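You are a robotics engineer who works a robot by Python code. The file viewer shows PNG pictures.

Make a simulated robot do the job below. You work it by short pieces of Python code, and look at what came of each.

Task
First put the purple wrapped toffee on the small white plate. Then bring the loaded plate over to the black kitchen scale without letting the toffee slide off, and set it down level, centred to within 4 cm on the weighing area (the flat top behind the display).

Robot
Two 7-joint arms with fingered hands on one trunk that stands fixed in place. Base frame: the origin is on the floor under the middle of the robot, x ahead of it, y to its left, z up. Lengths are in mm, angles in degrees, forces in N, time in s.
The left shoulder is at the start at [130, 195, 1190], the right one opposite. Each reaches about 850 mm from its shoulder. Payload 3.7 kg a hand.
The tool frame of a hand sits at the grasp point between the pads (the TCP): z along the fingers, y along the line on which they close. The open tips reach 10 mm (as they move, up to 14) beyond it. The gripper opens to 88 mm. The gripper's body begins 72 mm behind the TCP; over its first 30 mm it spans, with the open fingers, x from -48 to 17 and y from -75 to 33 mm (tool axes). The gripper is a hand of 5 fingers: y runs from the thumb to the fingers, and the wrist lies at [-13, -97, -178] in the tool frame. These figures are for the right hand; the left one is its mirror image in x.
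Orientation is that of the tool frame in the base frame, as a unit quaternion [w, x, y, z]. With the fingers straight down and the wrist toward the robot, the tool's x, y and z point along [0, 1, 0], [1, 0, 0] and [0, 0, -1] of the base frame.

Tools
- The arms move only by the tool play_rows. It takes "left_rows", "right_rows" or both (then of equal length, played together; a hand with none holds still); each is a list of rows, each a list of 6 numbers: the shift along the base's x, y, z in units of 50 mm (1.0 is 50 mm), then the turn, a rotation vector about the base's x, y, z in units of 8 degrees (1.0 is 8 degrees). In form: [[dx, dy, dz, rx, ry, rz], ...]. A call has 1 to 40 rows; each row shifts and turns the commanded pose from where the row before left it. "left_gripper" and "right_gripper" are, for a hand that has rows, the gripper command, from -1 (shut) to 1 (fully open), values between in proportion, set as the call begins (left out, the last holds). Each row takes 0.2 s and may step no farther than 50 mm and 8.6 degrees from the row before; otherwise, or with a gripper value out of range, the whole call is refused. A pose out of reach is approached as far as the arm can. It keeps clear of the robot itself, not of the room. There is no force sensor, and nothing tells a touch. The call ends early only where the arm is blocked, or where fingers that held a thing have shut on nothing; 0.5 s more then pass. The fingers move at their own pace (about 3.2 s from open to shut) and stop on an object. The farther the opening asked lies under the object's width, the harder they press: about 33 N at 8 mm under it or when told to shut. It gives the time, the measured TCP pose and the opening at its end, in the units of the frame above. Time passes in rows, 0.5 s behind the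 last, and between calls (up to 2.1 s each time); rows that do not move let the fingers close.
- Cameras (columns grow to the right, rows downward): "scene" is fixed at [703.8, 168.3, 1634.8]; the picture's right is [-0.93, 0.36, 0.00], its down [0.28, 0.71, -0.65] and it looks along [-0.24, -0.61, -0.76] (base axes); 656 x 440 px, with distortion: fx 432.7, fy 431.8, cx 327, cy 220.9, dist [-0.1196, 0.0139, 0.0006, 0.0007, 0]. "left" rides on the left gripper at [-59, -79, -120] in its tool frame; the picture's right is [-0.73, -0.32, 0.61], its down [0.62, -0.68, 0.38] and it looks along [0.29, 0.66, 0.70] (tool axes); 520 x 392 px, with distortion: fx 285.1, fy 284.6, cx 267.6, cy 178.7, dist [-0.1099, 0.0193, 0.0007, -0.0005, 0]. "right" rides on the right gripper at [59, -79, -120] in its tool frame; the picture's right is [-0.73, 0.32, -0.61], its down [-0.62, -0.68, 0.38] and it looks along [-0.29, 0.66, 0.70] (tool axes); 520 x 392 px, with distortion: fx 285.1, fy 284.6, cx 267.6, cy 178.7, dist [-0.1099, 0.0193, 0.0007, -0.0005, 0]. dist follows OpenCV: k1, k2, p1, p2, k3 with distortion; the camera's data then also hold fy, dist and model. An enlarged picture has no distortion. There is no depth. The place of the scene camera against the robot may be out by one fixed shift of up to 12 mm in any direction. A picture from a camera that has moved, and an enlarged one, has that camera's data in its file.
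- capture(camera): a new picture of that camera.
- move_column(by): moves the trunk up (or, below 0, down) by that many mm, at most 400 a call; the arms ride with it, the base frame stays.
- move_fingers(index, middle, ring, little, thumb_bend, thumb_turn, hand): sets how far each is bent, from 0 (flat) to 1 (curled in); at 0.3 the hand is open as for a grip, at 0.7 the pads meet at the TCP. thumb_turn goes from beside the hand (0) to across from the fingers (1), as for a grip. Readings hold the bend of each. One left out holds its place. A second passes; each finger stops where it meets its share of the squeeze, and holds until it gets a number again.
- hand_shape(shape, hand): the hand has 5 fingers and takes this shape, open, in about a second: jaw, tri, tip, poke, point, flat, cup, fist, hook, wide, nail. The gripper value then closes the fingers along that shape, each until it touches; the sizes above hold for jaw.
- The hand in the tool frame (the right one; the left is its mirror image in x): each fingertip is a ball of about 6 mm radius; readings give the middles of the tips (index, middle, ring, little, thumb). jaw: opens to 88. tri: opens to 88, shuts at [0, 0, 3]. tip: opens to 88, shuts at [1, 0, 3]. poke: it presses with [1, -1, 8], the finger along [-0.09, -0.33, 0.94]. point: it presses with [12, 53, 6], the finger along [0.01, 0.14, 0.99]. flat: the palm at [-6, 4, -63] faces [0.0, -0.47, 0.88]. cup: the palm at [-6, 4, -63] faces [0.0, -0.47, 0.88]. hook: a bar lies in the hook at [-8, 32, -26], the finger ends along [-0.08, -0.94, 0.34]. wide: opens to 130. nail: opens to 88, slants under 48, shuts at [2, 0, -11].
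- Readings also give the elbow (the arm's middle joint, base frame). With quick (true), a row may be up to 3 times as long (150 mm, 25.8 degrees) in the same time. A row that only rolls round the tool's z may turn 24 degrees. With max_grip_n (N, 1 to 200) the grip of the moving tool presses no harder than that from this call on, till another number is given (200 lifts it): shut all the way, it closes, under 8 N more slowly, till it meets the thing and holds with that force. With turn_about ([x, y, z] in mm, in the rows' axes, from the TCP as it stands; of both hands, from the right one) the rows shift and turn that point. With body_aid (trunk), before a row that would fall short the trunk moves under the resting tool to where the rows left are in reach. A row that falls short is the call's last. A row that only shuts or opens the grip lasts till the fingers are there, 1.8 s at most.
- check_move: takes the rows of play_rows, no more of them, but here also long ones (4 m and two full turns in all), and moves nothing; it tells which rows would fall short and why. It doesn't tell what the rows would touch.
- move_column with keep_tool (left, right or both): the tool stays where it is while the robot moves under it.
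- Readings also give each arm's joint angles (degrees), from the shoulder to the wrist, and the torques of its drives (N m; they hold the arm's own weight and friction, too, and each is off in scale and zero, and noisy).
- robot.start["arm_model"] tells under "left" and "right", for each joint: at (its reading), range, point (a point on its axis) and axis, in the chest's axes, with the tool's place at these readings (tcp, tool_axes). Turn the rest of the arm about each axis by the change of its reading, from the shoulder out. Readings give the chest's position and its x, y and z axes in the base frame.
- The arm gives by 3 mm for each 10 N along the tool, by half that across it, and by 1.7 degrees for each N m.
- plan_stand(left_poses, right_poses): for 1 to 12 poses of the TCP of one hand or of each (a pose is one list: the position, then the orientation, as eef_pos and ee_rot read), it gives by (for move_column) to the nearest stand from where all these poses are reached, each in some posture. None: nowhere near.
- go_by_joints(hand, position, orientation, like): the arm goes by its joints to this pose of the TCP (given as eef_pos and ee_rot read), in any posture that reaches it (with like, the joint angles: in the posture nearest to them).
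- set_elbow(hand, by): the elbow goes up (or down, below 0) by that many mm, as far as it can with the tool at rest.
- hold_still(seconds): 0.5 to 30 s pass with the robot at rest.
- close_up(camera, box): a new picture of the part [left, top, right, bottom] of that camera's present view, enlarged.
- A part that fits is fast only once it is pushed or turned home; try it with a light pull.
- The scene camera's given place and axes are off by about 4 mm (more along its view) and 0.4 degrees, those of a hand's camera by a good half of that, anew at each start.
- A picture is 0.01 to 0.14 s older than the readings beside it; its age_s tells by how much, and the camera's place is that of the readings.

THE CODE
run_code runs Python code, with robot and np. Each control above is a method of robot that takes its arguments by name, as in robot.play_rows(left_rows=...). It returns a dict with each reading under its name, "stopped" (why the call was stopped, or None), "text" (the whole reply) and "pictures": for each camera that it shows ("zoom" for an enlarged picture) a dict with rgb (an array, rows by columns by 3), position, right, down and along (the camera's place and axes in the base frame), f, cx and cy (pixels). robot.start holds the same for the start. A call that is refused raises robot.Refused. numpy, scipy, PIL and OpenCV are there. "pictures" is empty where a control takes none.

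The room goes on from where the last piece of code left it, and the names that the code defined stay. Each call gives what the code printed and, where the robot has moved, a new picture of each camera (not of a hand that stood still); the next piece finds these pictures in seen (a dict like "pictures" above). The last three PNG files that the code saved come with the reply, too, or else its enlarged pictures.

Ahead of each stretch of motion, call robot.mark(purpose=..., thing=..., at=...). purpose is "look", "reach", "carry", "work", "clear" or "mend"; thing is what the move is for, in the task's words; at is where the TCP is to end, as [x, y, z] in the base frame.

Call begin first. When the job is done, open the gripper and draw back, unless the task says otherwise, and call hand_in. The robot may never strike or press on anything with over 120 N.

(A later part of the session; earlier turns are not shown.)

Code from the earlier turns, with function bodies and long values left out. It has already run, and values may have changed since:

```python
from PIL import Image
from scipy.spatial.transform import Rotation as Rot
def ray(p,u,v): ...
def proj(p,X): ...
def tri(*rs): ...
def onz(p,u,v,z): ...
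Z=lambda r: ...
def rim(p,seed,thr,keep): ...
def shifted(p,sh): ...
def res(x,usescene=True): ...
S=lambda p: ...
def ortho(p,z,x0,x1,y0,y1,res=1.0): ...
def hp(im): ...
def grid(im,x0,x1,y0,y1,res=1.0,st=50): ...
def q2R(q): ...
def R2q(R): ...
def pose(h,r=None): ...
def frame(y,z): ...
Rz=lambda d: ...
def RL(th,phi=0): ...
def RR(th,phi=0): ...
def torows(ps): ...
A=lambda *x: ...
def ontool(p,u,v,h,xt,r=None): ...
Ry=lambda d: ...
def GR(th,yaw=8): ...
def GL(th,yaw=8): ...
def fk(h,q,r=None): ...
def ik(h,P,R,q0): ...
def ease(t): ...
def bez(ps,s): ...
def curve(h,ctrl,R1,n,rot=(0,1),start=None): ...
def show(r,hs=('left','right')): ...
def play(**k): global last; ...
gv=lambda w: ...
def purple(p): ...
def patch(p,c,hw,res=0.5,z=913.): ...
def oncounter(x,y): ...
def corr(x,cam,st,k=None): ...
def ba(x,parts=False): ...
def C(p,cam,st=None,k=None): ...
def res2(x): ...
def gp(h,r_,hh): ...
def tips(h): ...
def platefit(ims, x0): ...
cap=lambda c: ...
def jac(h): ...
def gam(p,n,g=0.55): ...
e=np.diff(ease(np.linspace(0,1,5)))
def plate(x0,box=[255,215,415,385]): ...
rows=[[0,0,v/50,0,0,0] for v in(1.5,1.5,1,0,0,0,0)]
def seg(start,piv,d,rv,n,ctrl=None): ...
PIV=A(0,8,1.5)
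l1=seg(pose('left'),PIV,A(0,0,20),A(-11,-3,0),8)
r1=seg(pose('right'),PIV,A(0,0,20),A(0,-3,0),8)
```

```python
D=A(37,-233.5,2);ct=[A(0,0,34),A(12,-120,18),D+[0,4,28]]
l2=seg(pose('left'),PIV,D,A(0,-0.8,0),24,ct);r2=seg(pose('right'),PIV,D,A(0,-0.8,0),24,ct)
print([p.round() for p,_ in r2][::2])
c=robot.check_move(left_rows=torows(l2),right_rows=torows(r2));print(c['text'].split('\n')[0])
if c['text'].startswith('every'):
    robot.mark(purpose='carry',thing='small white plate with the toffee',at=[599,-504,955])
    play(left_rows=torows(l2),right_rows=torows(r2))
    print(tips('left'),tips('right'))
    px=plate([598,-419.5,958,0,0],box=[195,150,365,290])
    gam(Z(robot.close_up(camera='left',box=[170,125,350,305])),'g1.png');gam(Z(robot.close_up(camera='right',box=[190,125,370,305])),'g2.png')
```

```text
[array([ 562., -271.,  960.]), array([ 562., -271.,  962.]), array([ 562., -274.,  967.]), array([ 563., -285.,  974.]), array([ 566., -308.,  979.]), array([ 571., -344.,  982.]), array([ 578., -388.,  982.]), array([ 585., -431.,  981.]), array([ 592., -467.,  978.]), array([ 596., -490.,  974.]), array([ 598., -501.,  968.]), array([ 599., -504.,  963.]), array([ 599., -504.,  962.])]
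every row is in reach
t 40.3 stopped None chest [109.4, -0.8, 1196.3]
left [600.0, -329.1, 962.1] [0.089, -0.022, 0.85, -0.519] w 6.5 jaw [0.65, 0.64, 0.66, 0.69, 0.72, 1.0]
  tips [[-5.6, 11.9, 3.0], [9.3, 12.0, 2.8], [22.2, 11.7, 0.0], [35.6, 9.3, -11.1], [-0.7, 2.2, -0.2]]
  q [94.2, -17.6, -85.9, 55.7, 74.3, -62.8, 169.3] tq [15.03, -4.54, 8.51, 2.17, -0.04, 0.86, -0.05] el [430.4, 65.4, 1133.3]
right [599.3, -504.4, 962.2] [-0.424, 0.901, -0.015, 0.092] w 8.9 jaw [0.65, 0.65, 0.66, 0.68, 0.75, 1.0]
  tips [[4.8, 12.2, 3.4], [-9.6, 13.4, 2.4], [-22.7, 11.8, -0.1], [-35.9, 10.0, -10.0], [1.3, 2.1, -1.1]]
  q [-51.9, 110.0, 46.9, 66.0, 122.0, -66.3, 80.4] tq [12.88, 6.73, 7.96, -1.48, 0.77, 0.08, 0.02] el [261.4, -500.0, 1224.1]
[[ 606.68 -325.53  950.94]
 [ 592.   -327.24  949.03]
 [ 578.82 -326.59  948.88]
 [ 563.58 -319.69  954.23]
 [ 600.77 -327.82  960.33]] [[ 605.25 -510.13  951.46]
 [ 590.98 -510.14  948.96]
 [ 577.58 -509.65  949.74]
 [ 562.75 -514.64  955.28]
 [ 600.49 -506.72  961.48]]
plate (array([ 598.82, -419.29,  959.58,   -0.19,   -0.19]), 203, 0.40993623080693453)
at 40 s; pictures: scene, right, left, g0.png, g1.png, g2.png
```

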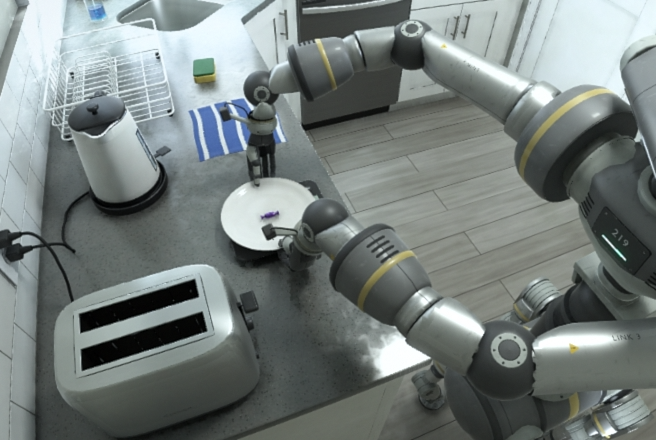

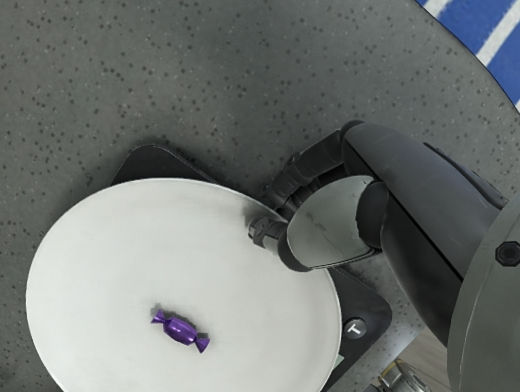

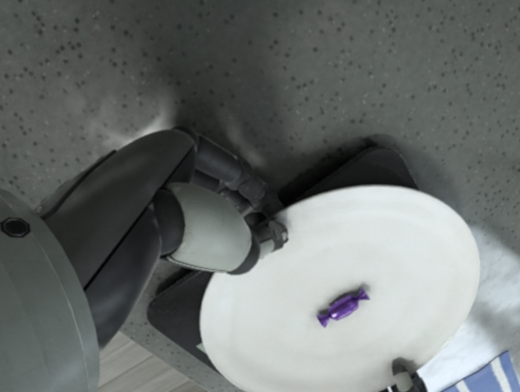

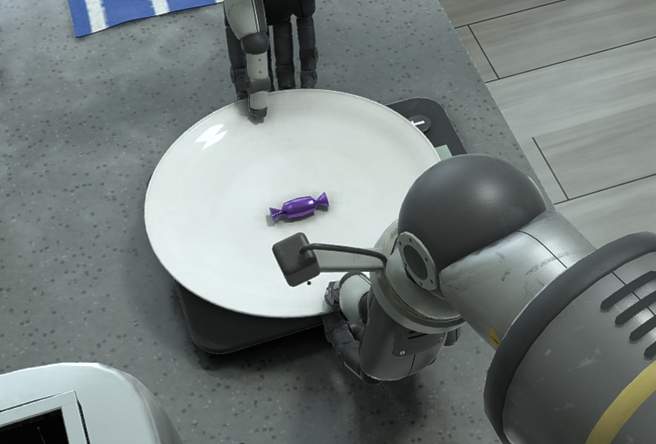

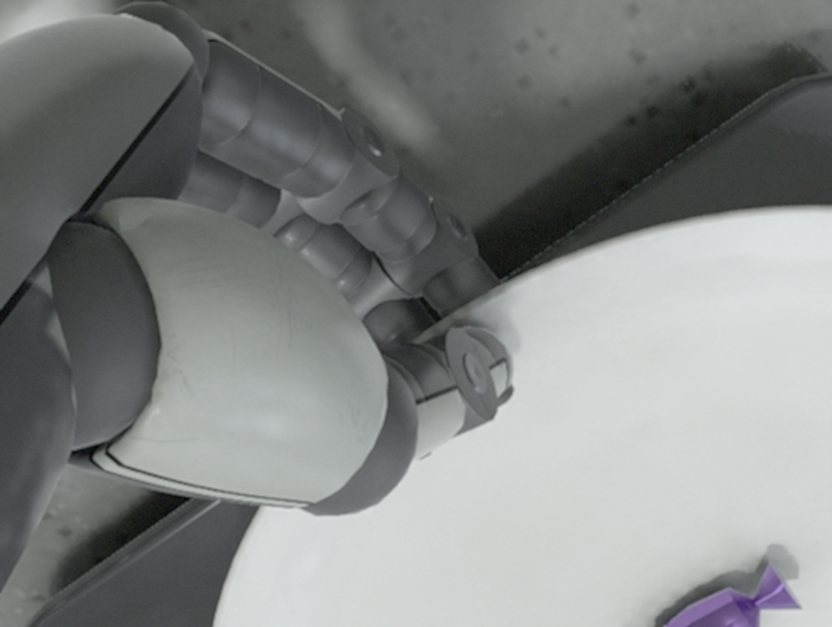

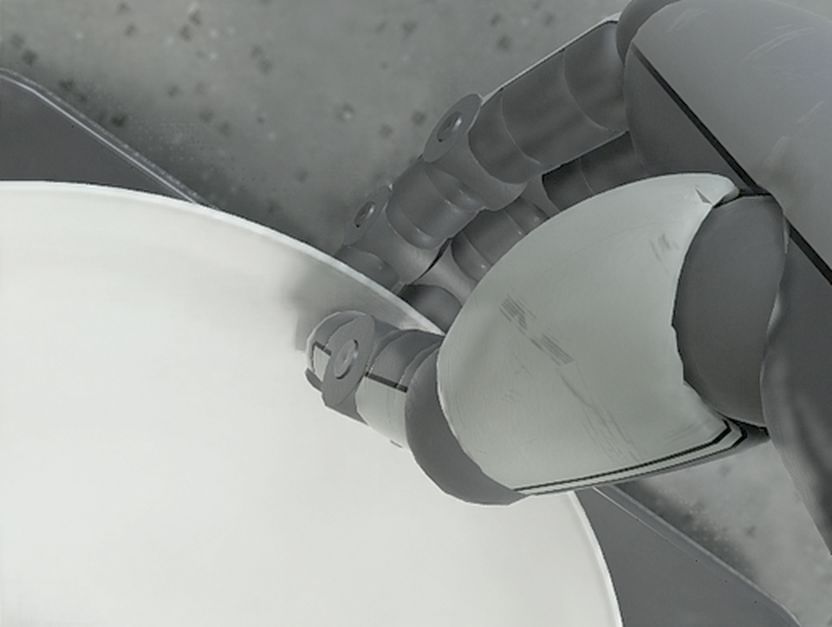

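```python
rows=[[0,0,-v/50,0,0,0] for v in(1.8,2.4,1.9,1.1,0.5)]
play(left_rows=rows,right_rows=rows)
px=plate([598,-419.5,952,0,0],box=[195,150,365,290])
if px[2]<954.5:
    robot.mark(purpose='clear',thing='small white plate',at=[540,-580,1040])
    play(left_rows=[[0]*6]*2,right_rows=[[0]*6]*2,left_gripper=gv(24),right_gripper=gv(24))
    print(tips('left'),tips('right'))
    px=plate([598,-419.5,952,0,0],box=[195,150,365,290])
```

```text
t 41.6 stopped None chest [109.8, 0.8, 1195.8]
left [599.4, -329.1, 954.4] [0.089, -0.021, 0.849, -0.52] w 6.5 jaw [0.65, 0.65, 0.66, 0.69, 0.72, 1.0]
  tips [[-5.6, 11.9, 3.0], [9.3, 12.0, 2.8], [22.2, 11.7, 0.0], [35.6, 9.3, -11.1], [-0.7, 2.2, -0.2]]
  q [93.3, -17.6, -86.2, 55.4, 73.7, -62.1, 169.2] tq [14.0, -4.04, 8.21, 1.84, 0.09, 0.73, -0.03] el [431.9, 65.2, 1128.0]
right [598.3, -504.2, 955.0] [-0.423, 0.901, -0.014, 0.091] w 8.9 jaw [0.65, 0.65, 0.66, 0.68, 0.73, 1.0]
  tips [[4.8, 12.2, 3.4], [-9.6, 13.4, 2.4], [-22.7, 11.8, -0.1], [-35.9, 10.0, -10.0], [0.3, 1.1, -0.3]]
  q [-52.9, 110.1, 46.8, 66.0, 122.4, -65.4, 80.1] tq [12.52, 6.44, 7.45, -0.93, 0.91, 0.03, -0.02] el [260.9, -500.1, 1221.5]
plate (array([ 598.02, -419.05,  952.55,   -0.43,   -0.24]), 203, 0.29696669318849445)
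t 43.3 stopped None chest [110.0, 0.9, 1195.7]
left [598.8, -329.8, 955.2] [0.089, -0.023, 0.849, -0.521] w 26.0 jaw [0.59, 0.59, 0.58, 0.59, 0.58, 1.0]
  tips [[-5.8, 17.1, 2.8], [9.1, 17.0, 3.2], [22.6, 18.6, 0.8], [36.0, 20.2, -10.0], [-0.3, -18.0, 2.5]]
  q [93.2, -17.7, -86.3, 55.3, 73.7, -62.1, 169.2] tq [14.41, -2.05, 7.41, 1.66, -0.07, 0.22, -0.01] el [431.0, 66.3, 1128.0]
right [599.5, -504.0, 954.0] [-0.425, 0.901, -0.015, 0.091] w 26.0 jaw [0.59, 0.59, 0.59, 0.59, 0.58, 1.0]
  tips [[4.9, 18.1, 2.7], [-9.1, 17.2, 3.2], [-23.4, 18.6, -0.4], [-35.5, 19.9, -9.4], [-0.2, -18.0, 1.9]]
  q [-52.9, 110.1, 46.8, 66.0, 122.5, -65.3, 80.1] tq [11.98, 5.31, 7.17, -2.67, 0.29, 0.17, 0.02] el [261.9, -501.2, 1224.9]
[[ 605.91 -323.69  939.51]
 [ 591.33 -326.05  937.53]
 [ 577.72 -324.99  935.46]
 [ 562.74 -316.52  937.1 ]
 [ 598.57 -340.18  970.12]] [[ 605.7  -514.01  939.16]
 [ 591.98 -511.6   937.43]
 [ 577.36 -513.74  936.43]
 [ 563.94 -520.17  939.21]
 [ 598.73 -491.04  966.61]]
plate (array([ 598.23, -419.54,  952.31,    0.22,   -0.06]), 214, 0.3706801759574603)
at 43 s; pictures: scene, right, left, g0.png
```

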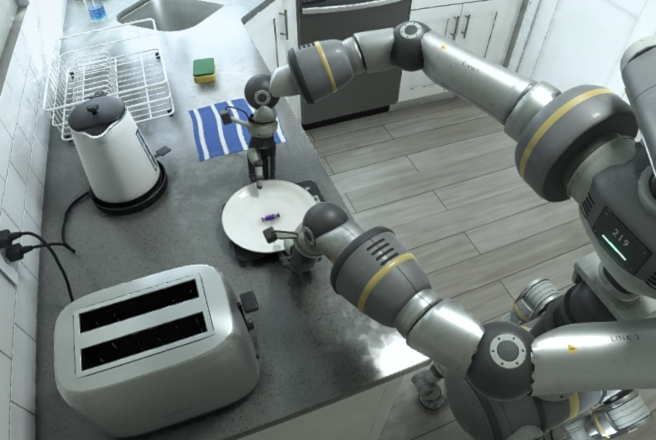

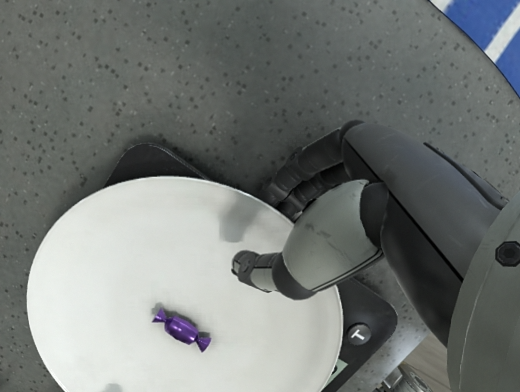

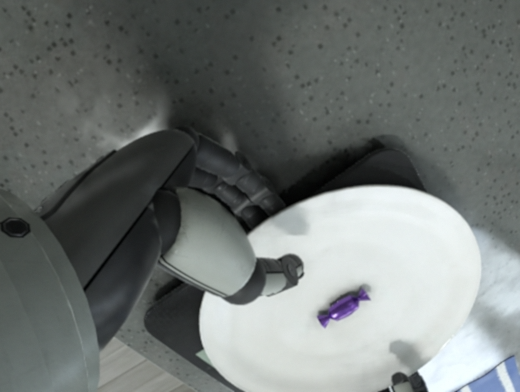

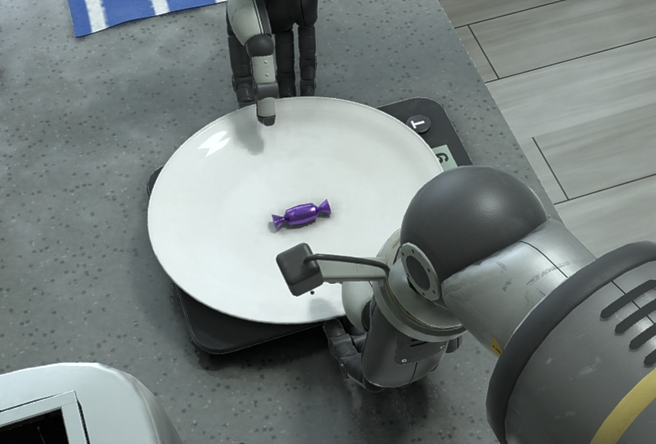

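```python
PLp,PRp=pose('left')[0],pose('right')[0]
cvL=curve('left',[PLp+[-3,50,20],PLp+[-110,150,115]],None,13)
cvR=curve('right',[PRp+[-6,-55,20],PRp+[-110,-95,115]],None,13)
c=robot.check_move(left_rows=torows(cvL),right_rows=torows(cvR));print(c['text'].split('\n')[0])
if c['text'].startswith('every'):
    robot.mark(purpose='clear',thing='small white plate',at=[float(v) for v in cvR[-1][0].round()])
    play(left_rows=torows(cvL),right_rows=torows(cvR),left_gripper=1,right_gripper=1)
    px=plate([598,-419.5,952,0,0],box=[195,150,365,290])
    Image.fromarray(Z(robot.close_up(camera='scene',box=[285,175,350,245]))['rgb']).save('g1.png')
```

```text
left hand would fall short: row 12 (row 12: joint 6, 7 at its end (1 is at the shoulder); short by 6.0 mm and 0.0 degrees; another posture of the arm reaches the last pose; with body_aid the robot looks for a place from which the rows are in reach)
at 43 s; pictures: scene
```

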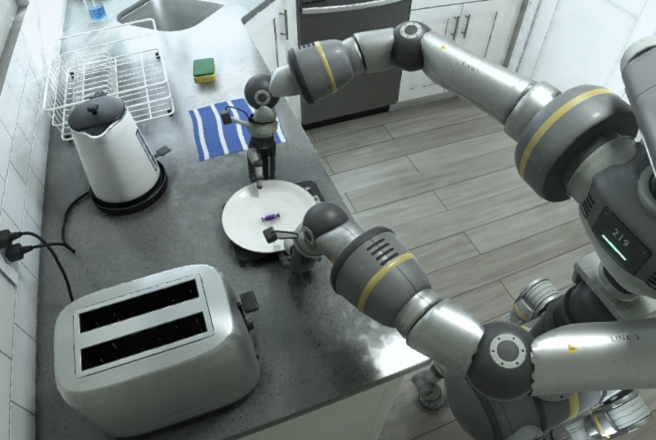

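```python
for end in([-60,190,100],[-40,190,95],[-30,160,85]):
    cvL=curve('left',[PLp+[-8,50,20],PLp+end],None,13)
    c=robot.check_move(left_rows=torows(cvL),right_rows=torows(cvR));print(end,c['text'].split('\n')[0])
    if c['text'].startswith('every'): break
if c['text'].startswith('every'):
    robot.mark(purpose='clear',thing='small white plate',at=[float(v) for v in cvR[-1][0].round()])
    play(left_rows=torows(cvL),right_rows=torows(cvR),left_gripper=1,right_gripper=1)
    px=plate([598,-419.5,952,0,0],box=[195,150,365,290])
    Image.fromarray(Z(robot.close_up(camera='scene',box=[285,175,350,245]))['rgb']).save('g1.png')
```

```text
[-60, 190, 100] every row is in reach
t 46.4 stopped None chest [111.5, 0.7, 1196.7]
left [539.9, -139.5, 1052.1] [0.09, -0.023, 0.85, -0.519] w 87.6 jaw [0.3, 0.3, 0.3, 0.3, 0.3, 0.97]
  tips [[-5.5, 48.7, 1.9], [9.1, 49.6, 2.9], [22.4, 49.6, 0.4], [36.5, 48.0, -16.1], [-0.3, -49.9, 0.2]]
  q [72.3, 4.9, -48.4, 108.0, 55.9, -104.5, 172.5] tq [13.22, -2.56, 6.6, 2.95, -0.03, 0.26, -0.04] el [418.2, 198.8, 1023.4]
right [488.8, -598.3, 1069.3] [-0.425, 0.901, -0.016, 0.092] w 87.7 jaw [0.3, 0.3, 0.3, 0.31, 0.33, 0.97]
  tips [[5.0, 49.1, 2.1], [-8.5, 49.5, 4.2], [-23.0, 51.3, 0.6], [-36.4, 47.8, -15.5], [0.4, -50.4, 1.6]]
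  q [-28.1, 92.9, 52.1, 65.4, 104.3, -93.9, 74.2] tq [7.79, 12.84, 7.65, 0.1, 0.21, 0.05, -0.03] el [170.7, -527.8, 1205.8]
plate (array([ 598.  , -419.08,  952.01,   -0.27,   -0.37]), 283, 0.19168618872117804)
at 46 s; pictures: scene, right, left, g0.png, g1.png
```

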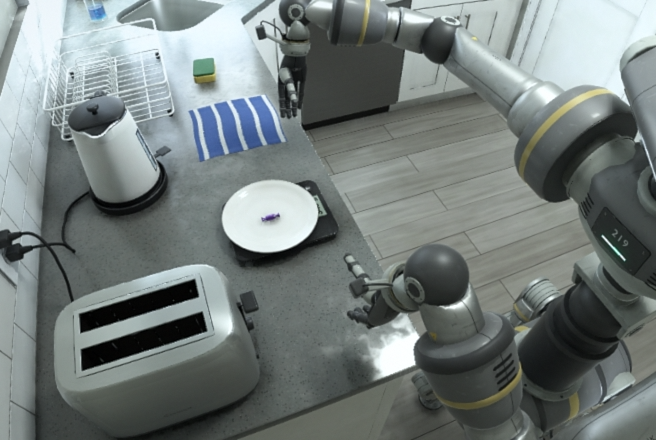

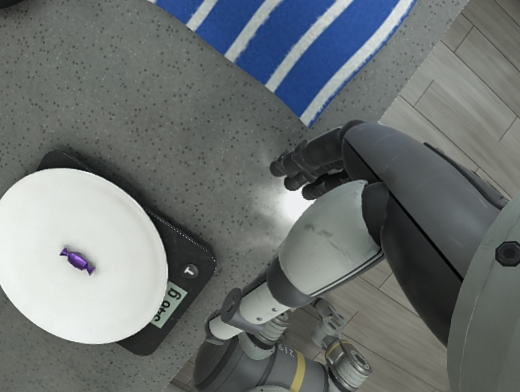

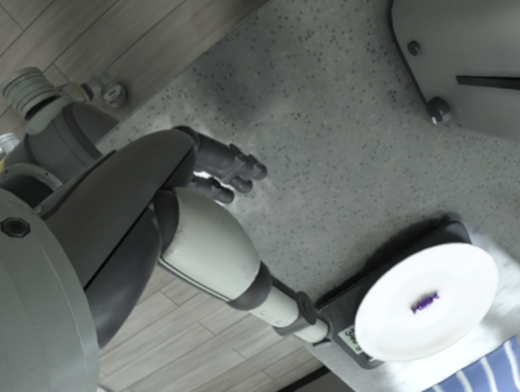

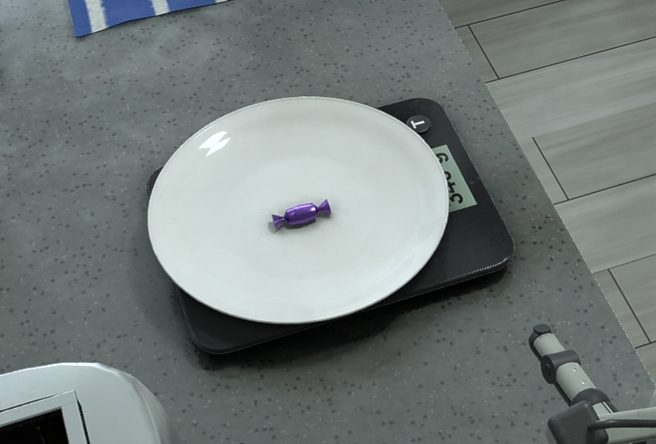

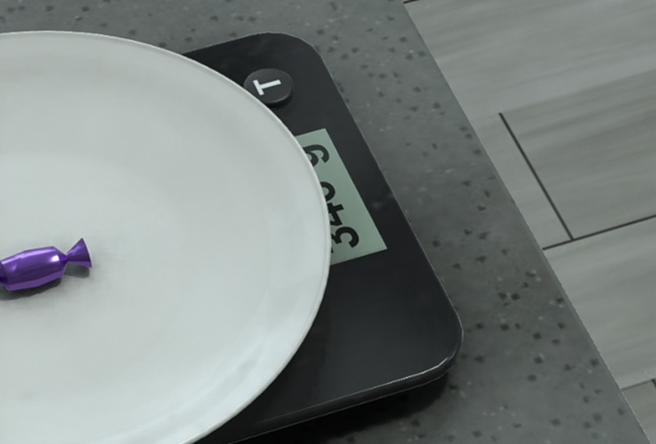

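Request:
hand_in()

```text
Handed in.
```

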